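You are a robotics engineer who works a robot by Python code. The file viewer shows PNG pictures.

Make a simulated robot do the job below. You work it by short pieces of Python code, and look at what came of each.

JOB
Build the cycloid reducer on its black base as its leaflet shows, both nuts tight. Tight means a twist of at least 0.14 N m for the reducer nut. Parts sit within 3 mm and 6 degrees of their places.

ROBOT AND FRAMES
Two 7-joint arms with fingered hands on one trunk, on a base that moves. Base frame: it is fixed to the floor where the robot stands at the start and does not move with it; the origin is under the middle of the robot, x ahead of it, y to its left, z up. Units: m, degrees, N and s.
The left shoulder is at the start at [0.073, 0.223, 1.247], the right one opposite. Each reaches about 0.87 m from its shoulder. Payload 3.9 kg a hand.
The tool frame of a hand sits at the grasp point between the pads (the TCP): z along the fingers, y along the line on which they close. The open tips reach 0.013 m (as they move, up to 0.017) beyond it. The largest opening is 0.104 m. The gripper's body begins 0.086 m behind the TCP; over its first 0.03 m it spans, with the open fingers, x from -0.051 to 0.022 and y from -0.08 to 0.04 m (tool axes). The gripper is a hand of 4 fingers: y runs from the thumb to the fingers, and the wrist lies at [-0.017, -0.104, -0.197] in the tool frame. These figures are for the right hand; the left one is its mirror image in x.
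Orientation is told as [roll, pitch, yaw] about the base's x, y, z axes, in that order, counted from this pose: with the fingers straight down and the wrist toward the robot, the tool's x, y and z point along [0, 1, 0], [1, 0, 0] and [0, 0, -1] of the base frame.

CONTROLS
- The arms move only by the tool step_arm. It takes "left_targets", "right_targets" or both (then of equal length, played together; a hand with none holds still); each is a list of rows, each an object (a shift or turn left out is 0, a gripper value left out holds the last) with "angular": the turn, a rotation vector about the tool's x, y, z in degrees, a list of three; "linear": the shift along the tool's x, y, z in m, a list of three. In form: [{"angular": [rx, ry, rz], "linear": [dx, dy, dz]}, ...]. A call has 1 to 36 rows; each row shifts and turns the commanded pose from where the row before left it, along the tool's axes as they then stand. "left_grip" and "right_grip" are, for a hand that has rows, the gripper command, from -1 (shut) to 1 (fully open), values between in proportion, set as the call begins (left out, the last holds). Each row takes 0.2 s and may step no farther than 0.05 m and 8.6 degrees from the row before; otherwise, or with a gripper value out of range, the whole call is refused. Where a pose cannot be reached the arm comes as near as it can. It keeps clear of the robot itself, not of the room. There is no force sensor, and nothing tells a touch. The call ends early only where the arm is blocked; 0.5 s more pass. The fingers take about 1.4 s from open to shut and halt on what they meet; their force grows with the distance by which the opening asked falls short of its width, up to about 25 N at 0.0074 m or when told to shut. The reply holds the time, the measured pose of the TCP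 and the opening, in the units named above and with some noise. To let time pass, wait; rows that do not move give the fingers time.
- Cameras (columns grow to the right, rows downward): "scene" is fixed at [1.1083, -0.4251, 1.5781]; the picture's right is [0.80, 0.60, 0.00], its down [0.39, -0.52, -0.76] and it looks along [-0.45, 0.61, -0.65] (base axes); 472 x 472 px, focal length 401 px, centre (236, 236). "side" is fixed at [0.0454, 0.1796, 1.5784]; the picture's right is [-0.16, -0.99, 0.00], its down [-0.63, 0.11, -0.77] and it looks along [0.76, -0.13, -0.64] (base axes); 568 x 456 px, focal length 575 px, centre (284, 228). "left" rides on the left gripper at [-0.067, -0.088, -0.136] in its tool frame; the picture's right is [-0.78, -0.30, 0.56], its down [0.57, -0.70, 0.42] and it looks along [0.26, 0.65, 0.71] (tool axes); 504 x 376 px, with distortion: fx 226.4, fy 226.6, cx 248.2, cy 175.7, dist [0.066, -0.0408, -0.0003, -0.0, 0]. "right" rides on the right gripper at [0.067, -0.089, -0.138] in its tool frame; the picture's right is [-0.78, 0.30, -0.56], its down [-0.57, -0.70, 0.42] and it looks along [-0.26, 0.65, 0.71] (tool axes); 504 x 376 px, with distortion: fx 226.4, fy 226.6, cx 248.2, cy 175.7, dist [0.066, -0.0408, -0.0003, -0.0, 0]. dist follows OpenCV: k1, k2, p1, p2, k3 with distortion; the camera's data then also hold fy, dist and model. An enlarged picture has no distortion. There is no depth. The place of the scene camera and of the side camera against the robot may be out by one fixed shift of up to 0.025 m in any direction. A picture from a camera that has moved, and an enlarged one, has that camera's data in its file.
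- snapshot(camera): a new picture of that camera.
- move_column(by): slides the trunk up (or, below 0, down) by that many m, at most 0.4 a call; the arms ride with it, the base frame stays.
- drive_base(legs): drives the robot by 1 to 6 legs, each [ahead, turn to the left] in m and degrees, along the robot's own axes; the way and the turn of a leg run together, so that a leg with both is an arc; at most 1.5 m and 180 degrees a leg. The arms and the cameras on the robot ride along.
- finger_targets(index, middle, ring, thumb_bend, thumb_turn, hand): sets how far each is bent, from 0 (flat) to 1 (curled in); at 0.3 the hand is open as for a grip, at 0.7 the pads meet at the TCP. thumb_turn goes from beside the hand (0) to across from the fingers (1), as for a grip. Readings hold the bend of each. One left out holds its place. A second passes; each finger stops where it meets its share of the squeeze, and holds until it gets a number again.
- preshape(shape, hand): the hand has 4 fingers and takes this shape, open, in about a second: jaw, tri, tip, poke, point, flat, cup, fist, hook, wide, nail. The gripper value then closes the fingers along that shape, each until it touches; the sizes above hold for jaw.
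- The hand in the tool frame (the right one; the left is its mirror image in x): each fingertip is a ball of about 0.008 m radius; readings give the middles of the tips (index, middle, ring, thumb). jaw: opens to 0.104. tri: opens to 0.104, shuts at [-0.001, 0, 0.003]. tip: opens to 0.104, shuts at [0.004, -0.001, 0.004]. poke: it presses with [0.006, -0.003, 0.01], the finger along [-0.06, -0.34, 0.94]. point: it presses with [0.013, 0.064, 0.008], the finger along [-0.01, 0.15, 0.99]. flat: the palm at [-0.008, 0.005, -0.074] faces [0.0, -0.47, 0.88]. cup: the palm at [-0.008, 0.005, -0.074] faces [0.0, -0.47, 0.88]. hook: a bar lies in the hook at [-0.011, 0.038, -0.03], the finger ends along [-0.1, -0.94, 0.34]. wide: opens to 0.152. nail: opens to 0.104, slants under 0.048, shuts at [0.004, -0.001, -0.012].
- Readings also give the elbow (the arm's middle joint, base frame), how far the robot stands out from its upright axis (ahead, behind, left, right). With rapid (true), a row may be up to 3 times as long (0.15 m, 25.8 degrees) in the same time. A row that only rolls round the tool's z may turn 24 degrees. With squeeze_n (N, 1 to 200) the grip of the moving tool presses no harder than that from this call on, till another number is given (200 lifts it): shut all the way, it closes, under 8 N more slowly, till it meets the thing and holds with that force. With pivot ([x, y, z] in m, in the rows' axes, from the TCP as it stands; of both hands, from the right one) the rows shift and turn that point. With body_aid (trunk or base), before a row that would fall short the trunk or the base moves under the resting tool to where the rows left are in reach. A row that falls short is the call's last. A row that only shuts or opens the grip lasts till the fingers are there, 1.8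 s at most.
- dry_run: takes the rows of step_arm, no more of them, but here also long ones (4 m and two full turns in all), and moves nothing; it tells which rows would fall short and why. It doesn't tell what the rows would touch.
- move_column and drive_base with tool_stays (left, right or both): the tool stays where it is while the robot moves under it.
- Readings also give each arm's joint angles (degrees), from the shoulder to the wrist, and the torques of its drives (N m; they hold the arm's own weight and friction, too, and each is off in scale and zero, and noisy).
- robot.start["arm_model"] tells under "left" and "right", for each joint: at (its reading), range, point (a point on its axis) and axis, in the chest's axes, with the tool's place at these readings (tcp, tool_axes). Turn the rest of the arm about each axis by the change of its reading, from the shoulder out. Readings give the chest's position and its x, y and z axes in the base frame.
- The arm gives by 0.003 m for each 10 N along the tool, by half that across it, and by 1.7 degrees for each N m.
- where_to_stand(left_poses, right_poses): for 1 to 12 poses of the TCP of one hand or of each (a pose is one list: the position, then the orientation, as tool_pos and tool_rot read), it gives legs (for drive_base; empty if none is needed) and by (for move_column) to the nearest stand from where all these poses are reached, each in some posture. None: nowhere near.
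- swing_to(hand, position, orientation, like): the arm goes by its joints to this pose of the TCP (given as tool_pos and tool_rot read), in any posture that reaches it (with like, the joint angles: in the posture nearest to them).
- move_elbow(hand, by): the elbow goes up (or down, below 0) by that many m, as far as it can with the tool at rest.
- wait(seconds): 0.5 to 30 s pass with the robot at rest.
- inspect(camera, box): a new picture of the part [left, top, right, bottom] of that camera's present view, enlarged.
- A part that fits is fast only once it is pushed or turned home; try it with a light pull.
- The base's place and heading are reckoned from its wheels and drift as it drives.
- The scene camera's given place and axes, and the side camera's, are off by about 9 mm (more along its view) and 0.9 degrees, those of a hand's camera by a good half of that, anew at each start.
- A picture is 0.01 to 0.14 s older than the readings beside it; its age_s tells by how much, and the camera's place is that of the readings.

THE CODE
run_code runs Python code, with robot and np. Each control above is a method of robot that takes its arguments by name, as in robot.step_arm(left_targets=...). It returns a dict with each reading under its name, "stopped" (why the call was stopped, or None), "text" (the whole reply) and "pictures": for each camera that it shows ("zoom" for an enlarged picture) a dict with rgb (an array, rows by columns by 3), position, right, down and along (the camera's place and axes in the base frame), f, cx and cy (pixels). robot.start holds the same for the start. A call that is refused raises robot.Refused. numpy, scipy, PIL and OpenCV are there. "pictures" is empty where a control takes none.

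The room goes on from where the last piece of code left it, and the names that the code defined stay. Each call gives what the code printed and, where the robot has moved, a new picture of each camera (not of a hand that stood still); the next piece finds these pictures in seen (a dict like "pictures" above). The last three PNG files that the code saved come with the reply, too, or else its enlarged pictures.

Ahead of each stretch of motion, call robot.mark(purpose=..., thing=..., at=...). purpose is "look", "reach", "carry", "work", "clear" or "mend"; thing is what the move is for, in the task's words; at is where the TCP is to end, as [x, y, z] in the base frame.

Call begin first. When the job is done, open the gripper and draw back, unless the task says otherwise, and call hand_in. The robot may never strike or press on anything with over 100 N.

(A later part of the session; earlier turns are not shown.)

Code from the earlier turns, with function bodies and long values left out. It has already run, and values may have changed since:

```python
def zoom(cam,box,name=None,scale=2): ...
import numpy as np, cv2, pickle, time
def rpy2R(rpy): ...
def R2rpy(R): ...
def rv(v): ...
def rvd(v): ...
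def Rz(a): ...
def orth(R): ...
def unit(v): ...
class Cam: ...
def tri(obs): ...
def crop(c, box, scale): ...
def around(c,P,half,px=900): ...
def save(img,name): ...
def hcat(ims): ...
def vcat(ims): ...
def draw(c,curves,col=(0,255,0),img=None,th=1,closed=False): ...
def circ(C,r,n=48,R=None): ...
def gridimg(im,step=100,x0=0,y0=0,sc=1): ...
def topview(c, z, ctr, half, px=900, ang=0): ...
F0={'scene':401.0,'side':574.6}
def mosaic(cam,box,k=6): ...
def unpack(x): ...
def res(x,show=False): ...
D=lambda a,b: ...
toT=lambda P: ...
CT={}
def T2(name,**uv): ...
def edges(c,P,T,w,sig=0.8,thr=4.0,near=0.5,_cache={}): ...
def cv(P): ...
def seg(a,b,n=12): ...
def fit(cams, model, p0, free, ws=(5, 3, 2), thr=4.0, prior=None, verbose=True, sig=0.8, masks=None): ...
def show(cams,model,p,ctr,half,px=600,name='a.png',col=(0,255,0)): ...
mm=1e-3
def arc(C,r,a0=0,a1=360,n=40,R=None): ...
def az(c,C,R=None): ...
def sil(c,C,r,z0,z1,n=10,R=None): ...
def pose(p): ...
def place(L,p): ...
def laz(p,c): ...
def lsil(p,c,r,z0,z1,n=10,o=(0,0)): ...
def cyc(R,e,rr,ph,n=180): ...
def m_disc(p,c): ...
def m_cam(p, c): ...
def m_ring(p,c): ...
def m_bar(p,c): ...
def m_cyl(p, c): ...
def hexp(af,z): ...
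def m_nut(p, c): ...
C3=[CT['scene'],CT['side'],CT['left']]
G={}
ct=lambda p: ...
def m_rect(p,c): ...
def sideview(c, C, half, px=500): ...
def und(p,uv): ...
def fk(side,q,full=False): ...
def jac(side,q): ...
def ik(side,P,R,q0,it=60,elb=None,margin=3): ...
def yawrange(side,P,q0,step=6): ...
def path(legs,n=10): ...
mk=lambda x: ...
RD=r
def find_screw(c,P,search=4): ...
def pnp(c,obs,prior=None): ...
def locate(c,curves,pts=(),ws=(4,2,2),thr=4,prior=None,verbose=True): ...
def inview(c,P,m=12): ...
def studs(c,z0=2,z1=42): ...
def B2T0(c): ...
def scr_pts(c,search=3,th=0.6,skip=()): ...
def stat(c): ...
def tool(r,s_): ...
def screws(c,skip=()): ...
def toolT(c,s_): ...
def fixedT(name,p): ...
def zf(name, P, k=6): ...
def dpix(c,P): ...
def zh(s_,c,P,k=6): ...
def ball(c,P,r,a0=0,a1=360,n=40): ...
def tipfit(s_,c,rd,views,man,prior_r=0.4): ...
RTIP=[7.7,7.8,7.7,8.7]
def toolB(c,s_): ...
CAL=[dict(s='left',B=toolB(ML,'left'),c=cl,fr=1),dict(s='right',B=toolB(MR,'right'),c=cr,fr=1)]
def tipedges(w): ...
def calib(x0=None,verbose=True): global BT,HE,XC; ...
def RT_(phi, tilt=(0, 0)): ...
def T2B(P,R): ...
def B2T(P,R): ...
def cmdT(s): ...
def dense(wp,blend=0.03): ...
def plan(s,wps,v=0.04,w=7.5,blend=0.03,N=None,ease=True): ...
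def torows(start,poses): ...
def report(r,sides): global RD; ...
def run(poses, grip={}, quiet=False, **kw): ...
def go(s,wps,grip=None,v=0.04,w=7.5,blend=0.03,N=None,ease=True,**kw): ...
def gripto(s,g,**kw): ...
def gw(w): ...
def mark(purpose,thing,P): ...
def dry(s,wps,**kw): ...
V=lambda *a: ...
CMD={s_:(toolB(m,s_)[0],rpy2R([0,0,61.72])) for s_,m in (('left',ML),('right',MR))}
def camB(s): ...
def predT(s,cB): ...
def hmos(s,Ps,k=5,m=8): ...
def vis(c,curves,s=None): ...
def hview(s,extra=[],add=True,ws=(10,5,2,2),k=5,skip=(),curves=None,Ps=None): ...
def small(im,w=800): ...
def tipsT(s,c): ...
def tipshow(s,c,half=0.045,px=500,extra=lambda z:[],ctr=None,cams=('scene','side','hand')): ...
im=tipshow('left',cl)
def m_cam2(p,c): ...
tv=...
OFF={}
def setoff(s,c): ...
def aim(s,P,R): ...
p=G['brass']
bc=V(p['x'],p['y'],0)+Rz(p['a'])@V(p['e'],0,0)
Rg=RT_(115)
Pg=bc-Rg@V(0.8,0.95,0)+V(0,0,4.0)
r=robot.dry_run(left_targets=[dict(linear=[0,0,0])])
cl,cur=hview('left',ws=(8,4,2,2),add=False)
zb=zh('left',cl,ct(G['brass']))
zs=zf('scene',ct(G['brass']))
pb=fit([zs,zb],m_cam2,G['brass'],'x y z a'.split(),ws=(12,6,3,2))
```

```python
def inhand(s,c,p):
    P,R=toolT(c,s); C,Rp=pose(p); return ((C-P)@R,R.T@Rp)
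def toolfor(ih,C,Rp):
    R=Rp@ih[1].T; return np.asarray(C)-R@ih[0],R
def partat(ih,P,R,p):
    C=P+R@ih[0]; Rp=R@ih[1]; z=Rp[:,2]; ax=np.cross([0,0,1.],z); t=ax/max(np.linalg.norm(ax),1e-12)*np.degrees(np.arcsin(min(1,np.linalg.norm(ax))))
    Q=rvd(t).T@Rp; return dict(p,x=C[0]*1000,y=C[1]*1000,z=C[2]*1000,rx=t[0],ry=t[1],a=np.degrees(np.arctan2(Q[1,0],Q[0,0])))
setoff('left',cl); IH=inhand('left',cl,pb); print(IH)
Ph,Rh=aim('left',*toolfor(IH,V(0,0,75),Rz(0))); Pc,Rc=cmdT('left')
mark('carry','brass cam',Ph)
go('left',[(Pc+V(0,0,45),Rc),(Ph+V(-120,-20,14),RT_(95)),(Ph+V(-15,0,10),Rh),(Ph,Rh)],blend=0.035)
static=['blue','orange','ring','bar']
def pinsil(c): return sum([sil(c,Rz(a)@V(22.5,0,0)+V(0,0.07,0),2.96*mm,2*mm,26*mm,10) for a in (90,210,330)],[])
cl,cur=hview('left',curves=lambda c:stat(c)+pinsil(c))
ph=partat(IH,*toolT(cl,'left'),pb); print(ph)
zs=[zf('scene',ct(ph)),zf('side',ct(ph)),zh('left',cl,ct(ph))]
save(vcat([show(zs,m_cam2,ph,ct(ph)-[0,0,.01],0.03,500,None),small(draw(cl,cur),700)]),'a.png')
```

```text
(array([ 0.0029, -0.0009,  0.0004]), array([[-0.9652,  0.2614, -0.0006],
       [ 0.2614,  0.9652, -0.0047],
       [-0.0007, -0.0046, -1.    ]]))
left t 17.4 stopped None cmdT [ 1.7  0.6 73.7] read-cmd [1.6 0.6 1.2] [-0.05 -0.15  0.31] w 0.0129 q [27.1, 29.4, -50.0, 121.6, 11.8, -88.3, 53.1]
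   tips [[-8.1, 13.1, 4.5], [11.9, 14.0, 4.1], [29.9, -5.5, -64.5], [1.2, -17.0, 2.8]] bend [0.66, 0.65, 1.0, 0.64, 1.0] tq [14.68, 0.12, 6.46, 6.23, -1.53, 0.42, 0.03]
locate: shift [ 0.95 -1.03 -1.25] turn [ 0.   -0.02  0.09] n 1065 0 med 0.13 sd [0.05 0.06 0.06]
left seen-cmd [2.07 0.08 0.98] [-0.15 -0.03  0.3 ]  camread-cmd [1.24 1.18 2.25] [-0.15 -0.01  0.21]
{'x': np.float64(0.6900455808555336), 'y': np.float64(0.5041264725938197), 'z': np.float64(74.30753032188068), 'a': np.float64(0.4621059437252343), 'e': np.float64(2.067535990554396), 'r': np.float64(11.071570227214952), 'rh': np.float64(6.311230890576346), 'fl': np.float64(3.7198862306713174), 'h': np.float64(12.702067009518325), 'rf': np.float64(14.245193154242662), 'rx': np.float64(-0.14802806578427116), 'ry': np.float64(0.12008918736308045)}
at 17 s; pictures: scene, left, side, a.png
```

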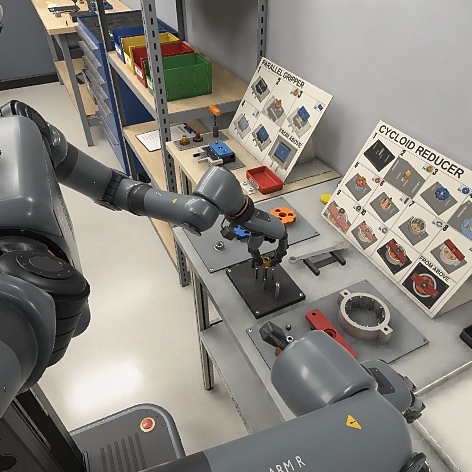

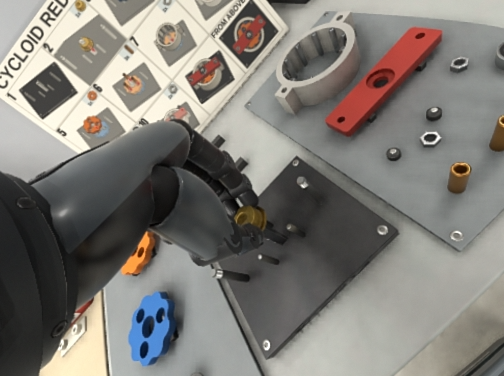

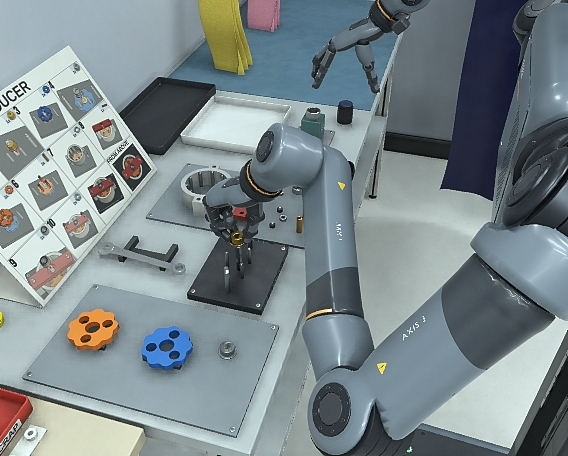

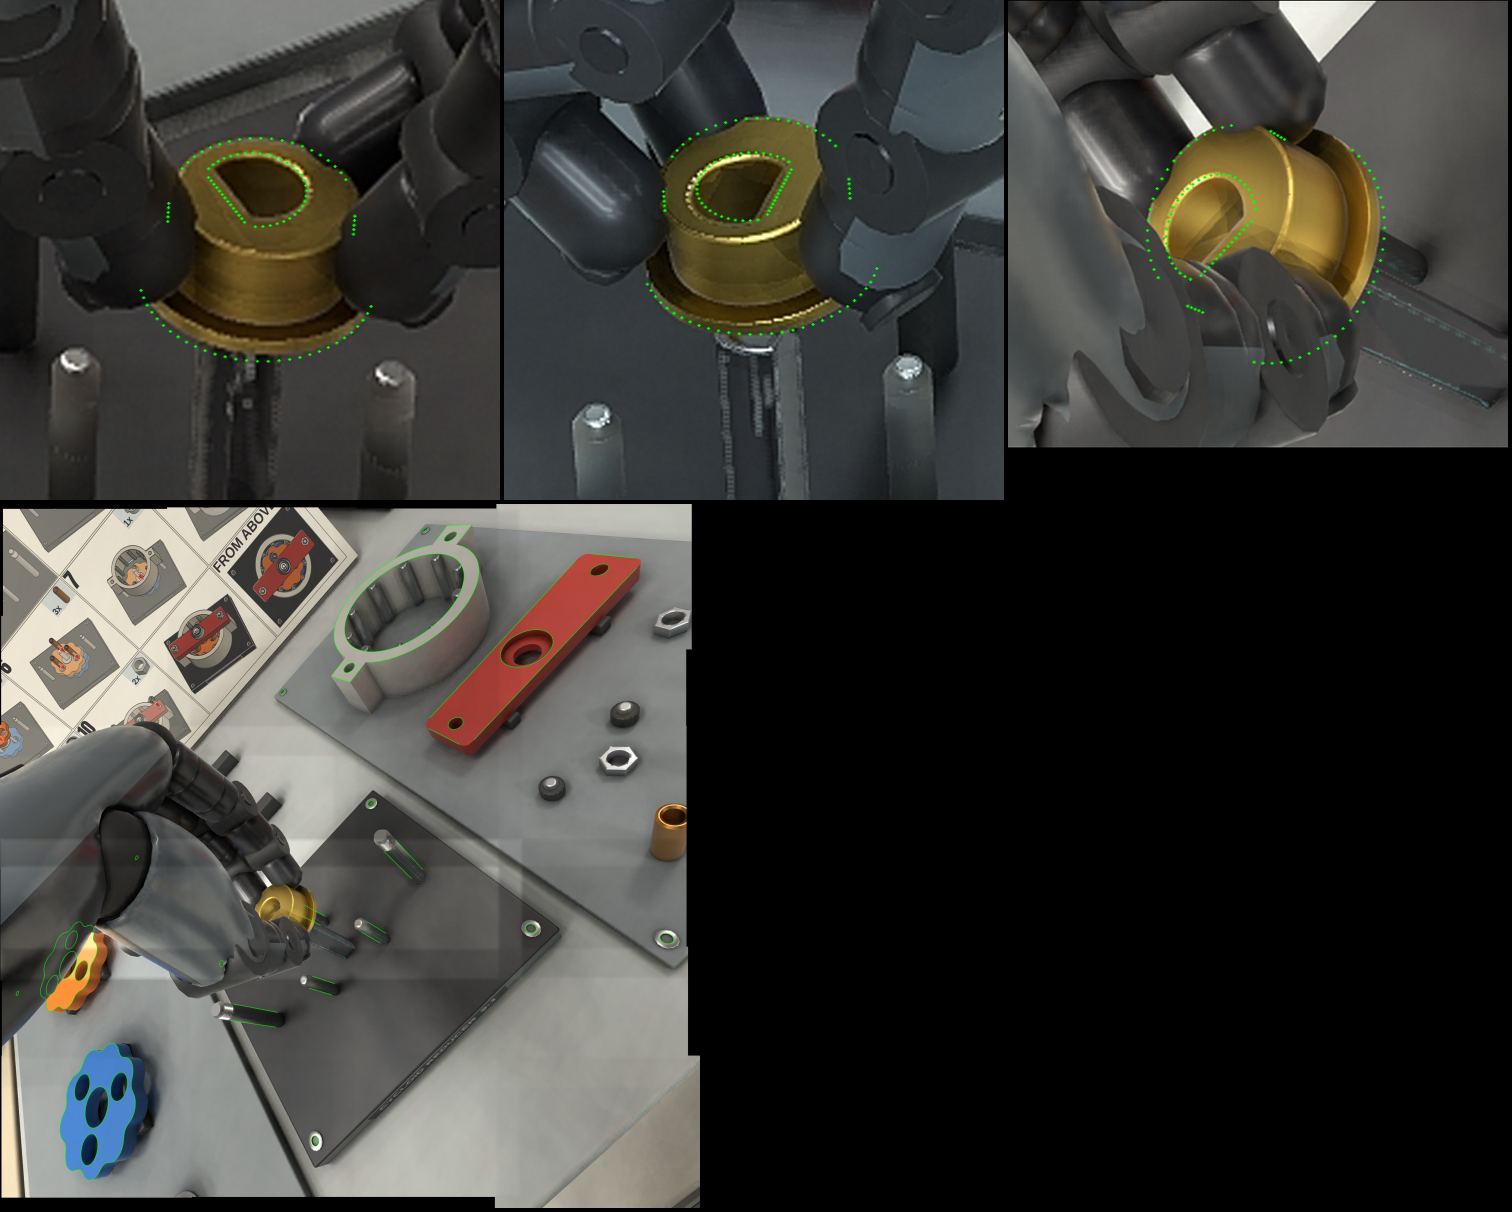

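```python
def pp(p): return {k:round(float(p[k]),2) for k in 'x y z a rx ry'.split() if k in p}
F6='x y z a rx ry'.split()
def cmask(c,f,dil=3):
    hsv=cv2.cvtColor(c.img,cv2.COLOR_RGB2HSV).astype(float); m=f(hsv[...,0]*2,hsv[...,1]/255,hsv[...,2]).astype(np.uint8)
    return cv2.dilate(m,np.ones((2*dil+1,2*dil+1),np.uint8))>0
mk=[cmask(z,lambda h,s,v:(h>25)&(h<70)&(s>0.4),5) for z in zs]
p1=fit(zs,m_cam2,ph,'x y z a'.split(),ws=(8,5,3),masks=mk)
p2=fit(zs,m_cam2,p1,F6,ws=(4,3,2),masks=mk)
p3=fit(zs[:2],m_cam2,p2,F6,ws=(3,2),masks=mk[:2])
save(vcat([show(zs,m_cam2,p2,ct(p2)-[0,0,.006],0.018,500,None),hcat([topview(z,p2['z']*mm,[0,0],0.014,500) for z in zs])]),'a.png')
```

```text
{'x': 0.47, 'y': 1.06, 'z': 74.17, 'a': 7.04} n [88, 88, 62] med 0.95 in 0.43
{'x': 0.22, 'y': 1.45, 'z': 74.33, 'a': -1.84, 'rx': -6.09, 'ry': -2.46} n [88, 82, 67] med 0.25 in 0.82
{'x': 0.23, 'y': 1.48, 'z': 74.32, 'a': -2.47, 'rx': -5.76, 'ry': -2.65} n [88, 82] med 0.22 in 0.85
at 17 s; pictures: a.png
```

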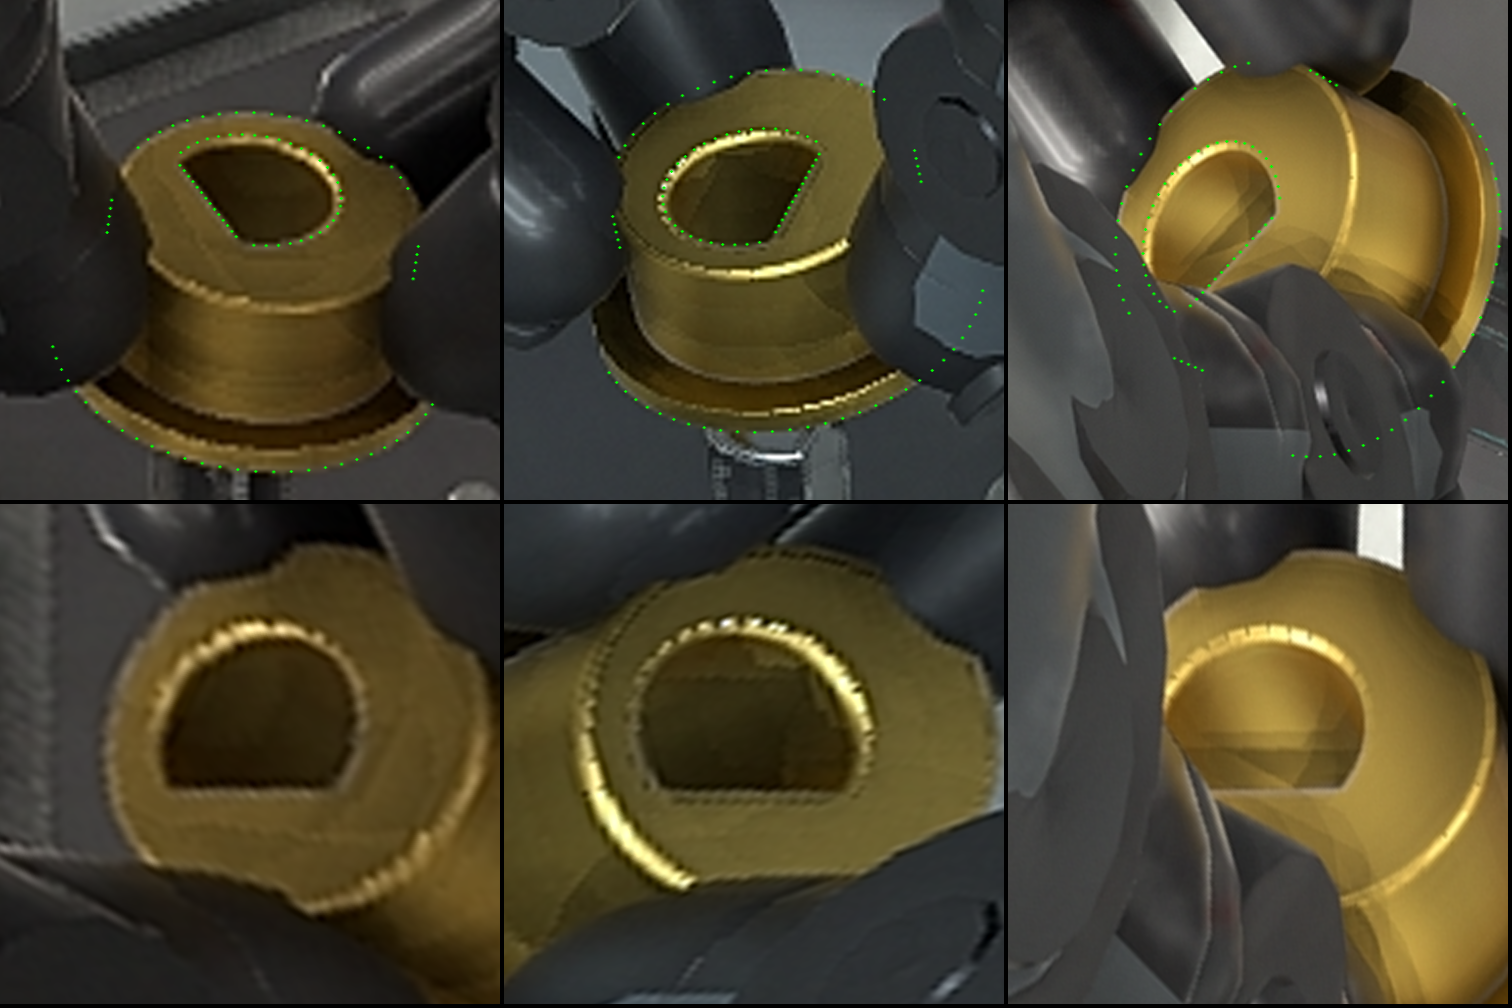

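```python
def movepart(s,p,C,Rp,**kw):
    # rigid move of the commanded pose that takes the part from its seen pose p to (C,Rp)
    C0,R0_=pose(p); Pc,Rc=cmdT(s); D=Rp@R0_.T
    return (np.asarray(C)+D@(Pc-C0),D@Rc)
p2['a']=-1.5
w=movepart('left',p2,V(0,0,69.5),Rz(0))
mark('carry','brass cam',w[0])
go('left',[w],v=0.004,w=2.5)
cl,cur=hview('left',curves=lambda c:stat(c)+pinsil(c))
ph=dict(p2,x=0,y=0,z=69.5,a=0,rx=0,ry=0)
zs=[zf('scene',ct(ph)),zf('side',ct(ph)),zh('left',cl,ct(ph))]
mk=[cmask(z,lambda h,s,v:(h>25)&(h<70)&(s>0.4),5) for z in zs]
p1=fit(zs,m_cam2,ph,'x y z'.split(),ws=(8,5),masks=mk)
p2=fit(zs,m_cam2,p1,F6,ws=(4,3,2),masks=mk)
p3=fit(zs[:2],m_cam2,p2,F6,ws=(3,2),masks=mk[:2])
save(vcat([show(zs,m_cam2,p2,ct(p2)-[0,0,.006],0.018,400,None),hcat([topview(z,p2['z']*mm,[0,0],0.014,400) for z in zs])]),'a.png')
```

```text
left t 18.8 stopped None cmdT [ 1.4 -0.8 68.8] read-cmd [ 3.2 -0.2  0.4] [-0.3  -0.14 -0.14] w 0.0119 q [26.5, 30.8, -55.0, 122.0, 2.9, -86.9, 56.4]
   tips [[-8.1, 13.1, 4.5], [11.9, 14.0, 4.1], [29.9, -3.6, -63.9], [-0.3, -16.1, 2.8]] bend [0.66, 0.65, 1.0, 0.64, 1.0] tq [14.35, -1.11, 5.91, 6.33, -1.84, 0.25, 0.07]
locate: shift [-1.68 -0.18 -1.55] turn [-0.05 -0.02  0.05] n 1217 0 med 0.13 sd [0.05 0.04 0.05]
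left seen-cmd [ 0.02 -0.11  0.34] [-0.21 -0.17 -0.11]  camread-cmd [1.76 0.23 2.03] [-0.16 -0.16 -0.15]
{'x': -1.78, 'y': -0.62, 'z': 68.84} n [95, 92, 68] med 0.84 in 0.48
{'x': -1.84, 'y': -0.48, 'z': 68.63, 'a': 1.2, 'rx': 1.05, 'ry': -1.07} n [89, 84, 61] med 0.27 in 0.8
{'x': -1.91, 'y': -0.49, 'z': 68.59, 'a': 0.74, 'rx': 0.69, 'ry': -2.09} n [91, 86] med 0.26 in 0.8
at 19 s; pictures: scene, left, side, a.png
```

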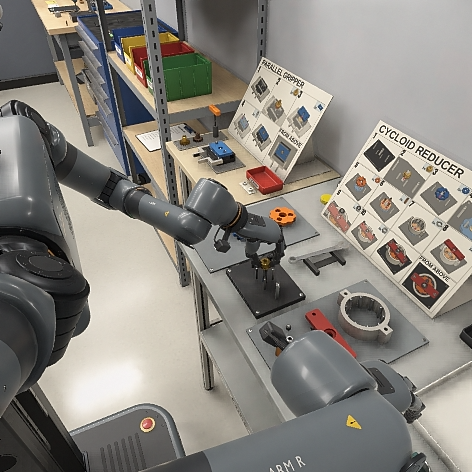

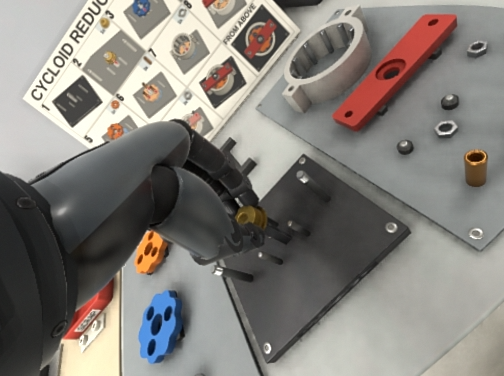

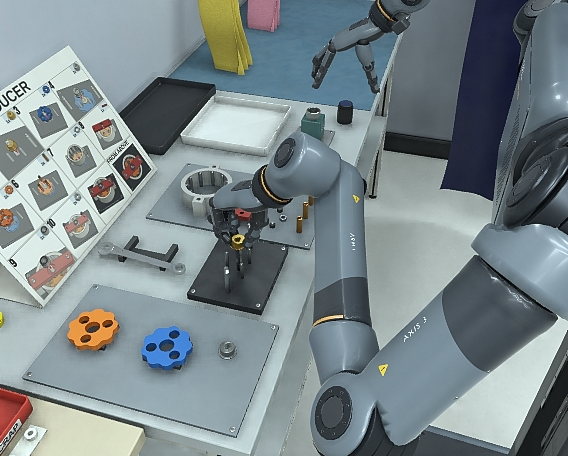

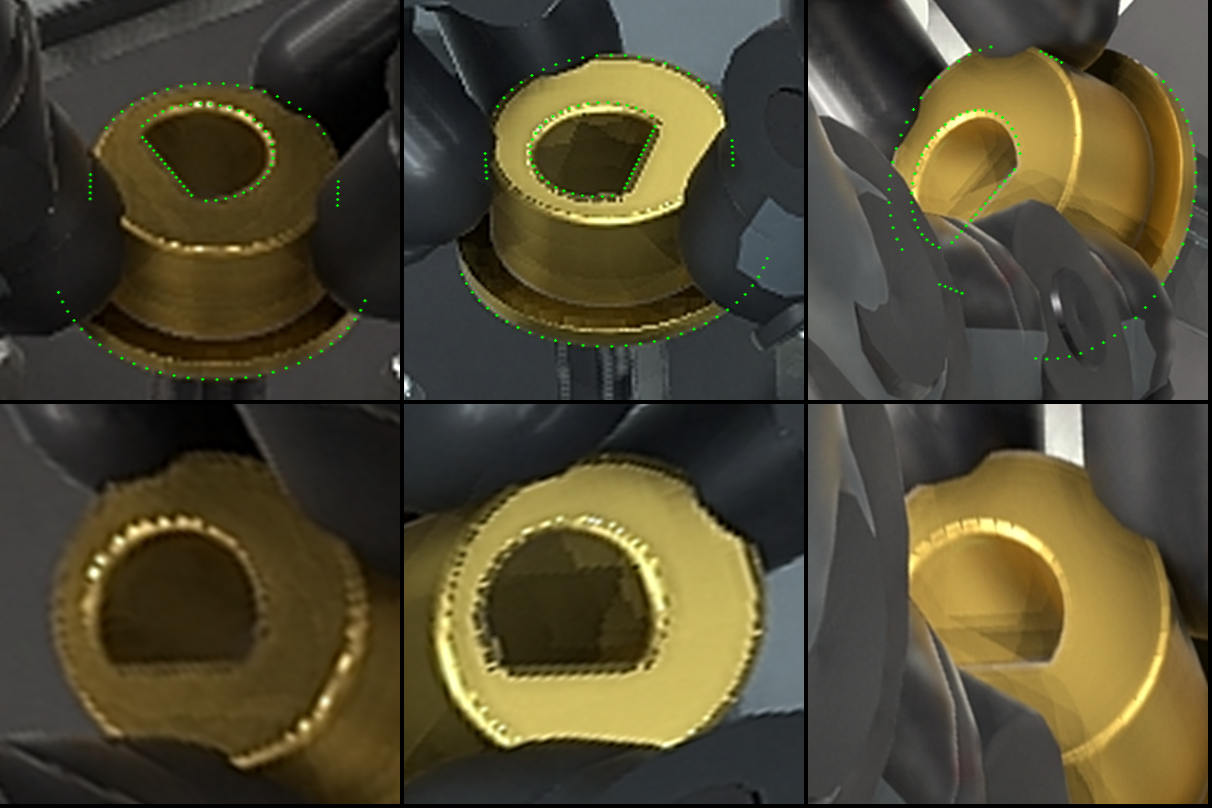

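```python
def campose(ph,hue=lambda h,s,v:(h>25)&(h<70)&(s>0.4),s='left',hand=True,name='a.png'):
    global cl,zs
    zs=[zf('scene',ct(ph)),zf('side',ct(ph))]
    if hand:
        cl,cur=hview(s,curves=lambda c:stat(c)+pinsil(c)); zs.append(zh(s,cl,ct(ph)))
    mk=[cmask(z,hue,5) for z in zs] if hue else None
    p1=fit(zs,m_cam2,ph,'x y z'.split(),ws=(8,5),masks=mk,verbose=False)
    p2=fit(zs,m_cam2,p1,F6,ws=(4,3,2),masks=mk)
    save(show(zs,m_cam2,p2,ct(p2)-[0,0,.006],0.02,400,None),name)
    return p2
w=movepart('left',dict(p2,a=1.0,rx=0.9,ry=-1.3),V(0,0,67.6),Rz(0))
mark('carry','brass cam',w[0])
go('left',[w],v=0.002,w=1.5)
p2=campose(dict(p2,x=0,y=0,z=67.6,a=0,rx=0,ry=0))
```

```text
left t 19.4 stopped None cmdT [ 3.3 -0.3 67.7] read-cmd [ 0.6 -0.1  0.4] [-0.13  0.18  0.16] w 0.0119 q [27.7, 30.2, -55.3, 121.0, 4.1, -88.1, 55.1]
   tips [[-8.1, 13.1, 4.5], [11.9, 14.0, 4.1], [29.9, -3.6, -63.9], [-0.3, -16.1, 2.8]] bend [0.66, 0.65, 1.0, 0.64, 1.0] tq [14.45, -1.11, 6.67, 6.34, -1.68, 0.26, -0.01]
locate: shift [ 0.32 -0.45 -1.13] turn [ 0.11 -0.17  0.11] n 1243 0 med 0.15 sd [0.04 0.04 0.05]
left seen-cmd [-0.04  0.28 -0.41] [-0.04  0.02  0.15]  camread-cmd [-0.52  0.59  0.65] [-0.15  0.19  0.04]
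{'x': -0.11, 'y': 0.43, 'z': 66.75, 'a': 0.68, 'rx': 0.33, 'ry': 1.04} n [89, 85, 61] med 0.3 in 0.81
at 19 s; pictures: scene, side, a.png
```

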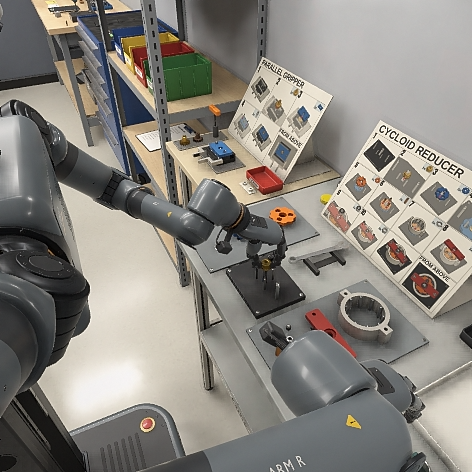

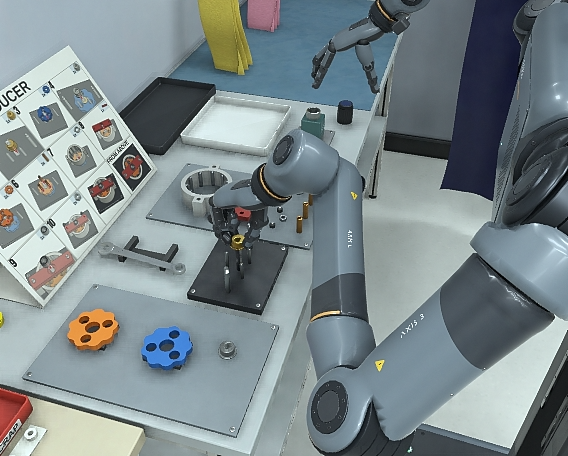

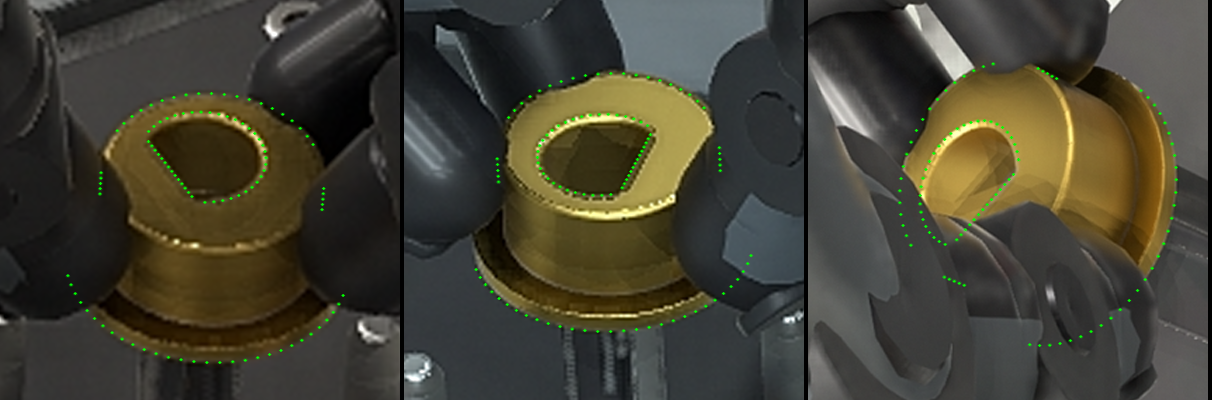

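```python
q=dict(p2,a=0.5,rx=0.2,ry=0.4)
w1=movepart('left',q,V(0.1,0.05,66.4),Rz(0)); w2=movepart('left',q,V(0.1,0.05,60),Rz(0))
mark('carry','brass cam',w2[0])
go('left',[w1,w2],v=0.002,w=1.5,blend=0.0003)
p2=campose(dict(p2,x=0,y=0,z=60,a=0,rx=0,ry=0))
```

```text
left t 20.7 stopped None cmdT [ 3.5 -0.7 60.9] read-cmd [ 1.1 -0.  -0.3] [-0.25  0.15  0.13] w 0.0134 q [27.0, 30.5, -55.4, 120.6, 4.1, -86.5, 55.0]
   tips [[-8.1, 13.1, 4.5], [11.9, 14.0, 4.1], [29.9, -3.6, -63.9], [1.5, -18.6, 2.8]] bend [0.67, 0.65, 1.0, 0.63, 1.0] tq [13.69, -0.94, 6.17, 6.15, -1.77, 0.33, 0.06]
locate: shift [-0.03  0.84  0.24] turn [ 0.    0.04 -0.  ] n 1206 0 med 0.13 sd [0.04 0.04 0.05]
left seen-cmd [ 0.05  0.41 -0.24] [-0.29  0.14  0.05]  camread-cmd [ 0.15 -0.44 -0.53] [-0.29  0.11  0.06]
{'x': -0.03, 'y': -0.02, 'z': 60.62, 'a': -2.02, 'rx': -0.42, 'ry': 0.4} n [87, 79, 68] med 0.23 in 0.84
at 21 s; pictures: scene, left, side, a.png
```

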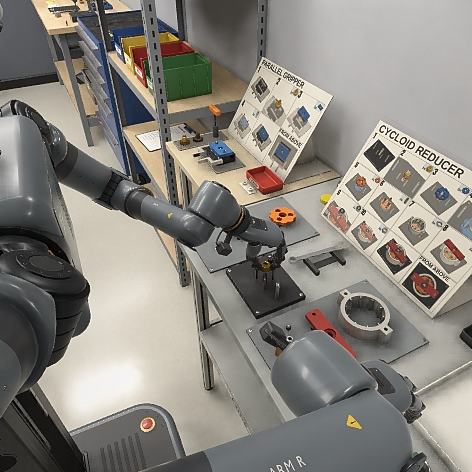

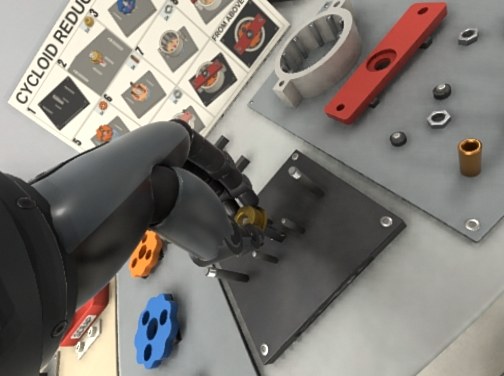

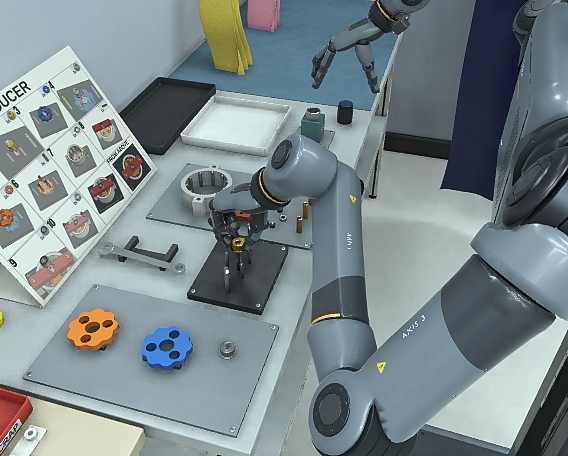

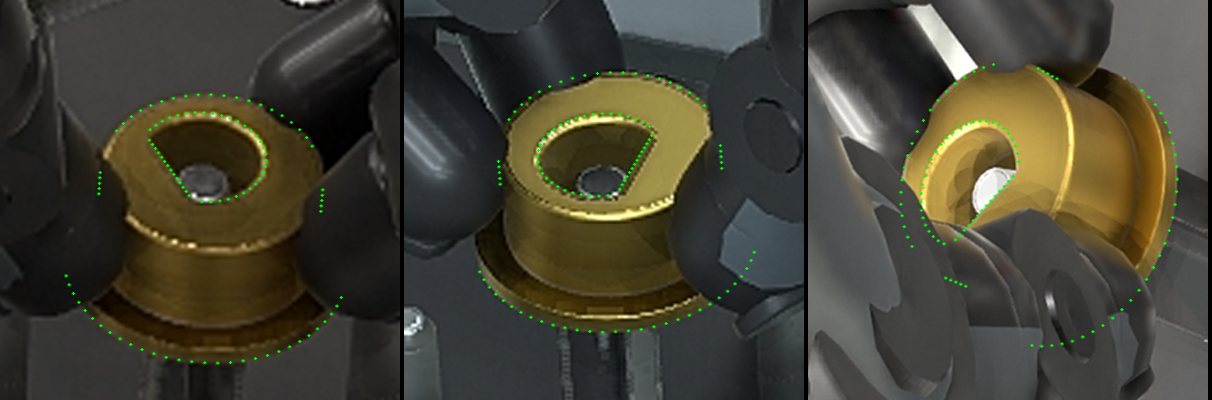

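```python
print(tipsT('left',cl)*1000)
Pc,Rc=cmdT('left'); w=(Pc-V(0,0,14.5),Rc)
mark('carry','brass cam',w[0])
go('left',[w],v=0.005,quiet=True)
mark('clear','brass cam',w[0])
gripto('left',gw(36),quiet=True)
Pb=V(G['blue']['x'],G['blue']['y'],0)
mark('reach','blue disc',Pb+V(0,0,35))
go('left',[(w[0]+V(0,0,45),Rc),(Pb+V(60,-15,85),RT_(82)),(Pb+V(0,0,35),RT_(85))],grip=gw(86),v=0.035,blend=0.03)
cl,cur=hview('left',curves=lambda c:stat(c)+pinsil(c))
zs=[zf('scene',V(0,0,15)),zf('side',V(0,0,15))]
pb=fit(zs,m_cam2,dict(G['brass'],x=0,y=0,z=11.8,a=0),'x y z a'.split(),ws=(6,3,2))
save(hcat([show(zs,m_cam2,pb,V(0,0,15),0.035,400,None),tipshow('left',cl,0.06,400,cams=('scene','hand'))]),'a.png')
```

```text
[[ 14.4463  10.5656  56.315 ]
 [ -4.5559  16.5204  58.4192]
 [-22.088   -1.1305 126.5282]
 [ -2.9657 -17.6543  56.9455]]
left t 26.0 stopped None cmdT [-195.2   45.1   35. ] read-cmd [0.7 1.3 1. ] [-0.12 -0.02 -0.09] w 0.0878 q [9.6, 48.2, -29.5, 121.0, 21.4, -71.1, 45.1]
   tips [[-10.5, 49.9, 3.6], [11.1, 50.8, 4.5], [29.3, -6.6, -54.4], [-0.5, -52.2, 2.7]] bend [0.37, 0.37, 0.95, 0.36, 0.99] tq [12.31, 6.49, 7.05, 5.52, -1.64, 0.5, 0.07]
locate: shift [ 0.07 -0.07 -1.8 ] turn [-0.11  0.03 -0.07] n 466 0 med 0.13 sd [0.16 0.07 0.11]
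left seen-cmd [-0.68  1.17  0.91] [-0.18 -0.15 -0.09]  camread-cmd [-0.81  1.44  2.88] [-0.07 -0.18 -0.02]
{'x': -17.52, 'y': 10.65, 'z': -9.79, 'a': 18.05} n [83, 0] med 0.26 in 0.81
at 26 s; pictures: scene, left, side, a.png
```

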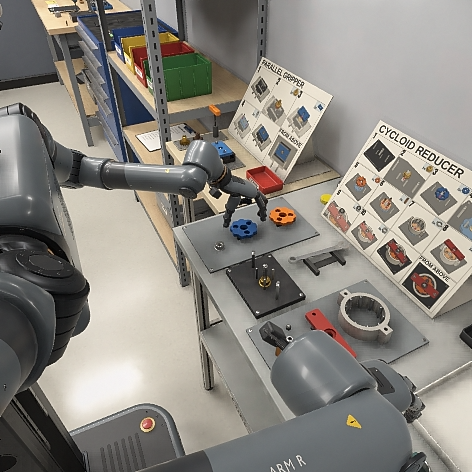

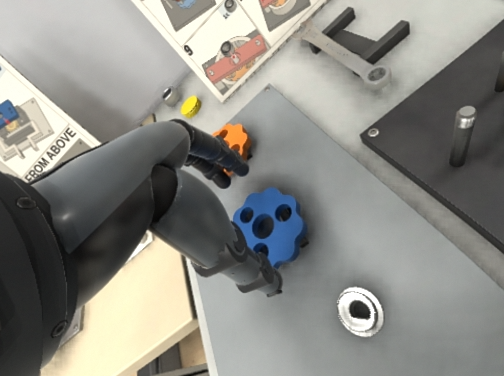

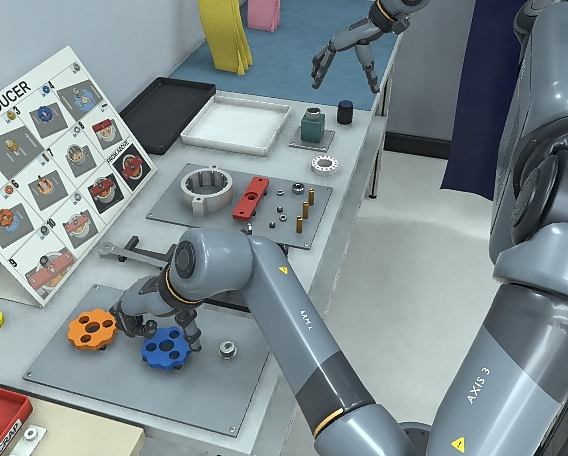

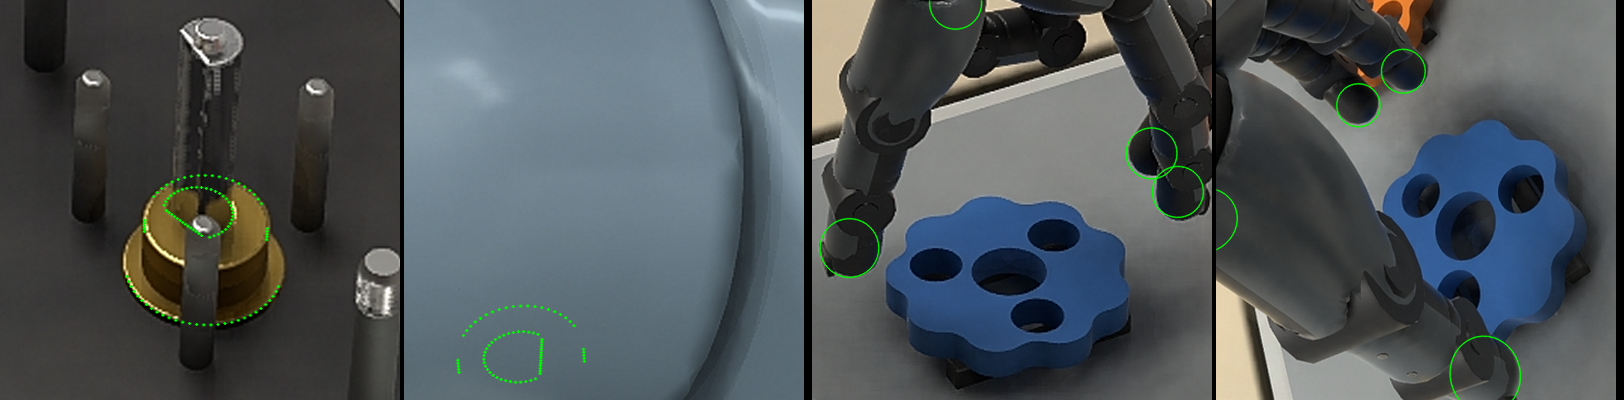

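```python
pb=fit(zs[:1],m_cam2,dict(G['brass'],x=0,y=0,z=11.8,a=0),'z'.split(),ws=(6,3,2))
prof=cyc(40.07,2.15,4.5,0,720)@Rz(30).T   # lobe toward +y, valley toward -y
def reach(x,r,sg):
    ys=np.arange(55,25,-0.02)
    for y in ys:
        if np.hypot(prof[:,0]-x,prof[:,1]-sg*y).min()<r: return y
yf,yt=reach(10.8,7.8,1),reach(0,8.7,-1); print(yf,yt)
yc=(-1.9-(yf-yt))/2; print(yc)
setoff('left',cl); Rg=RT_(85); Pg=Pb-Rg@V(0.2,yc,0)+V(0,0,4.5+3.8)
mark('reach','blue disc',Pg)
go('left',[aim('left',Pg,Rg)],v=0.012,quiet=True)
r=run({'left':[CMD['left']]*3},{'left':-1},squeeze_n=12)
cl,cur=hview('left',curves=lambda c:m_disc(G['orange'],c)+studs(c)+pinsil(c),ws=(8,4,2,2),add=False)
zs=[zf('scene',ct(G['blue'])),zh('left',cl,ct(G['blue']),k=4),zf('side',ct(G['blue']))]
blue=lambda h,s,v:(h>195)&(h<235)&(s>0.45)
mk=[cmask(z,blue,4) for z in zs]
pb=fit(zs,m_disc,G['blue'],F6,ws=(8,4,2),masks=mk)
save(show(zs,m_disc,pb,ct(pb),0.055,400,None),'a.png')
```

```text
{'z': 13.4} n [67] med 0.4 in 0.73
41.919999999997955 42.299999999998015
-0.7599999999999703
left t 28.9 stopped None cmdT [-194.2   44.6    7.4] read-cmd [0.  0.4 0.8] [-0.07  0.21 -0.18] w 0.0618 q [8.1, 46.7, -31.8, 118.2, 17.7, -67.8, 45.5]
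   tips [[-10.1, 36.3, 3.8], [10.7, 39.4, 4.4], [29.2, -6.8, -59.3], [-0.8, -41.7, 2.4]] bend [0.47, 0.46, 0.99, 0.46, 0.99] tq [12.78, 6.12, 7.2, 5.99, -1.58, 0.45, 0.04]
locate: shift [-0.26  0.12 -0.72] turn [-0.16 -0.01  0.22] n 215 0 med 0.21 sd [0.37 0.21 0.32]
left seen-cmd [-0.25 -1.2   0.93] [-0.36  0.13  0.08]  camread-cmd [ 0.39 -0.69  1.94] [-0.21  0.14 -0.13]
Traceback (most recent call last):
  File "code38", line 18, in <module>
    pb=fit(zs,m_disc,G['blue'],F6,ws=(8,4,2),masks=mk)
KeyError: 'rx'
at 29 s; pictures: scene, left, side, 374_zoom.png, 375_zoom.png, 376_zoom.png
```

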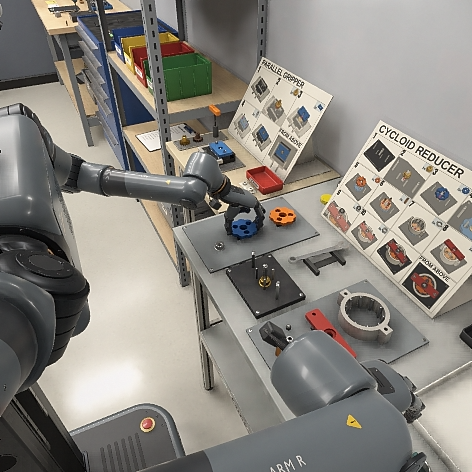

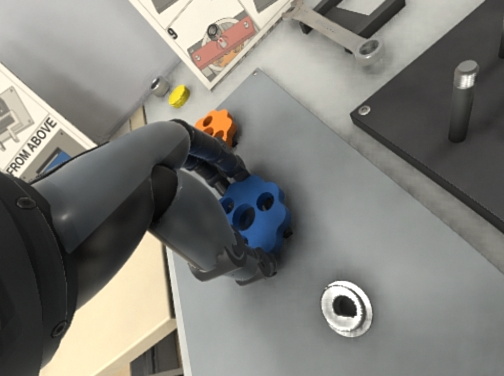

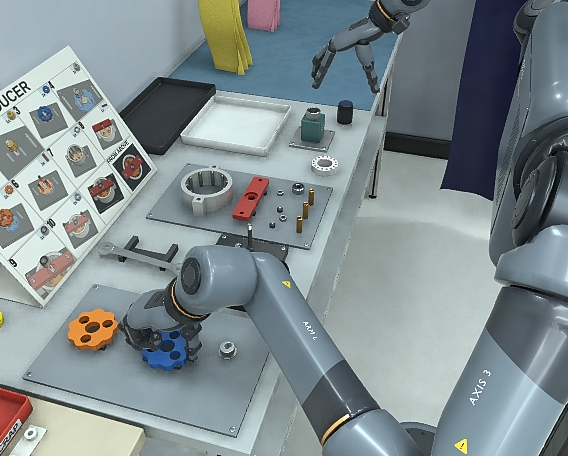

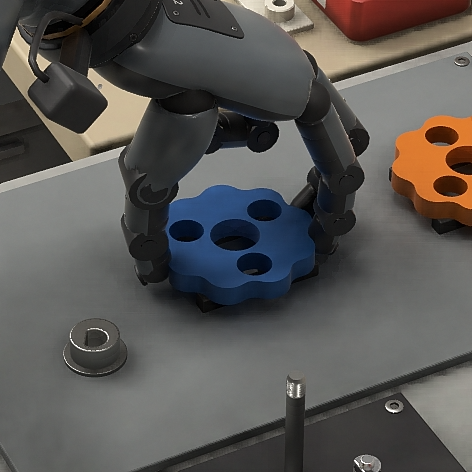

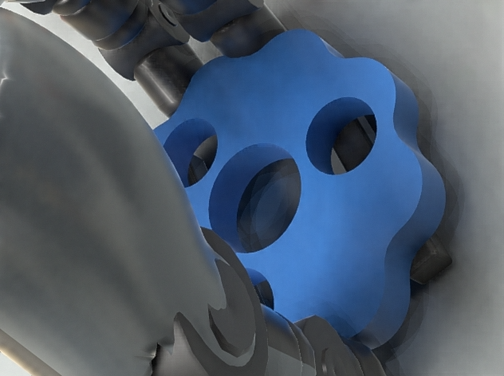

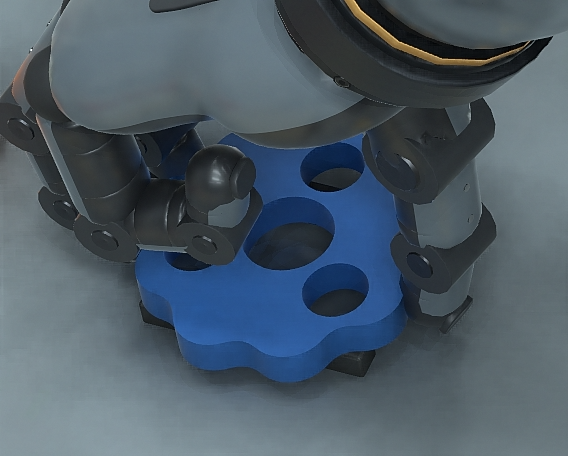

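```python
for k in G: G[k].setdefault('rx',0); G[k].setdefault('ry',0)
pb=fit(zs,m_disc,G['blue'],F6,ws=(8,4,2),masks=mk)
z=zf('scene',V(0,0,10))
q=dict(G['brass'],x=0,y=0,z=13.4,a=0)
q2=fit([z],m_cam2,q,['y','z','a'],ws=(4,2,2))
a=around(z,V(0,0,6),0.022,500); b=around(CT['scene'],V(0,0,6),0.022,500); c=around(CT['side'],V(0,0,6),0.022,500)
shaft=lambda c:[arc(V(0,0,-1),5.7*mm)]
save(vcat([hcat([a.img,show([z],m_cam2,q2,V(0,0,6),0.022,500,None)]),hcat([np.clip(draw(b,shaft(b)).astype(int)*2.5,0,255).astype(np.uint8),np.clip(draw(c,shaft(c)).astype(int)*2.5,0,255).astype(np.uint8)])]),'a.png')
```

```text
{'x': -195.58, 'y': 43.9, 'z': 9.04, 'a': 25.74, 'rx': 0.1, 'ry': 0.0} n [278, 184, 186] med 0.21 in 0.88
{'y': -0.76, 'z': 11.55, 'a': 44.69} n [79] med 0.36 in 0.72
at 29 s; pictures: a.png
```

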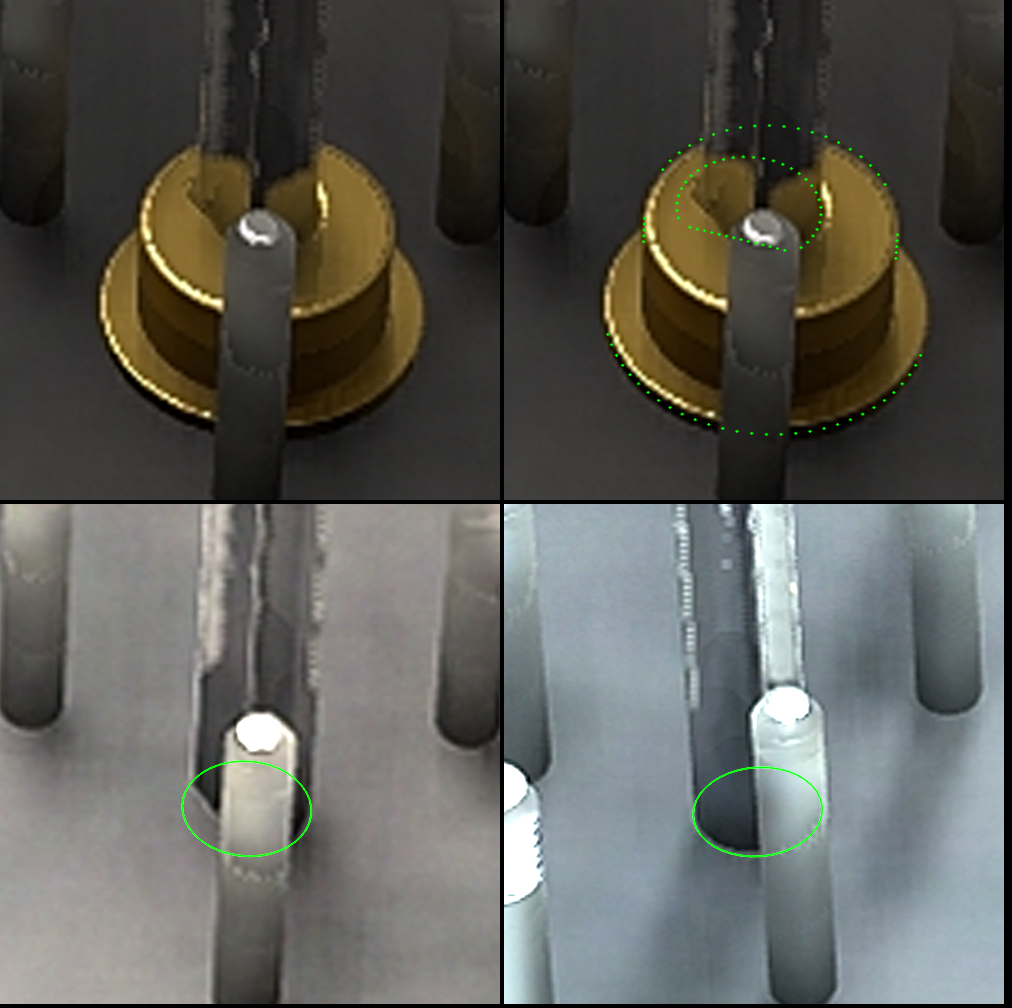

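```python
static=['orange','ring','bar']
setoff('left',cl); IH=inhand('left',cl,pb); print(IH)
OFF['left']=(V(0.3,0.3,0.3),np.eye(3))
Ph,Rh=aim('left',*toolfor(IH,V(1.2,0,50),Rz(0))); Pc,Rc=cmdT('left')
mark('carry','blue disc',Ph)
go('left',[(Pc+V(0,0,45),Rc),(Ph+V(-110,15,36),RT_(72)),(Ph+V(0,0,34),Rh),(Ph+V(0,0,22),Rh),(Ph,Rh)],blend=0.02,v=0.03)
ph=dict(pb,x=1.2,y=0,z=50,a=0,rx=0,ry=0)
def partpose(ph,model,hue,s='left',hand=True,k=4,half=0.055,dz=0,free=F6,name='a.png',ws=(8,4,2,2),curves=None,use=('scene','side'),px=400):
    global ch,zs
    zs=[zf(n,ct(ph)-V(0,0,dz),k=min(6,0.17/half/2*3.6)) for n in use]
    if hand:
        ch,cur=hview(s,curves=curves or (lambda c:stat(c)+pinsil(c))); zs.append(zh(s,ch,ct(ph)-V(0,0,dz),k=k))
    mk=[cmask(z,hue,5) for z in zs] if hue else None
    p1=fit(zs,model,ph,'x y z'.split(),ws=(12,8),masks=mk,verbose=False)
    p2=fit(zs,model,p1,free,ws=ws,masks=mk)
    if name: save(show(zs,model,p2,ct(p2)-V(0,0,dz),half,px,None),name)
    return p2
p2=partpose(ph,m_disc,blue)
```

```text
(array([ 0.0011,  0.0004, -0.0007]), array([[-0.861 ,  0.5085,  0.0044],
       [ 0.5085,  0.861 , -0.0054],
       [-0.0066, -0.0024, -1.    ]]))
left t 31.8 stopped None cmdT [ 1.7 -1.2 49. ] read-cmd [ 0.8 -1.6 -0.3] [ 0.06  0.09 -0.12] w 0.0613 q [25.2, 34.8, -49.8, 121.3, 19.8, -75.9, 39.0]
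   tips [[-10.1, 36.3, 3.8], [11.2, 37.9, 3.7], [29.6, -4.7, -63.3], [-0.8, -41.7, 2.4]] bend [0.47, 0.47, 1.0, 0.46, 0.99] tq [13.68, 0.2, 6.82, 6.61, -1.64, 0.54, 0.1]
locate: shift [-1.04  0.67 -1.23] turn [ 0.11 -0.01 -0.05] n 828 0 med 0.11 sd [0.06 0.06 0.08]
left seen-cmd [-0.65 -0.68 -0.32] [-0.03  0.09 -0.07]  camread-cmd [ 0.26 -1.64  0.69] [-0.14  0.1  -0.03]
{'x': 0.2, 'y': -1.95, 'z': 50.0, 'a': 0.18, 'rx': 0.16, 'ry': 1.2} n [280, 205, 179] med 0.12 in 0.96
at 32 s; pictures: scene, left, side, a.png
```

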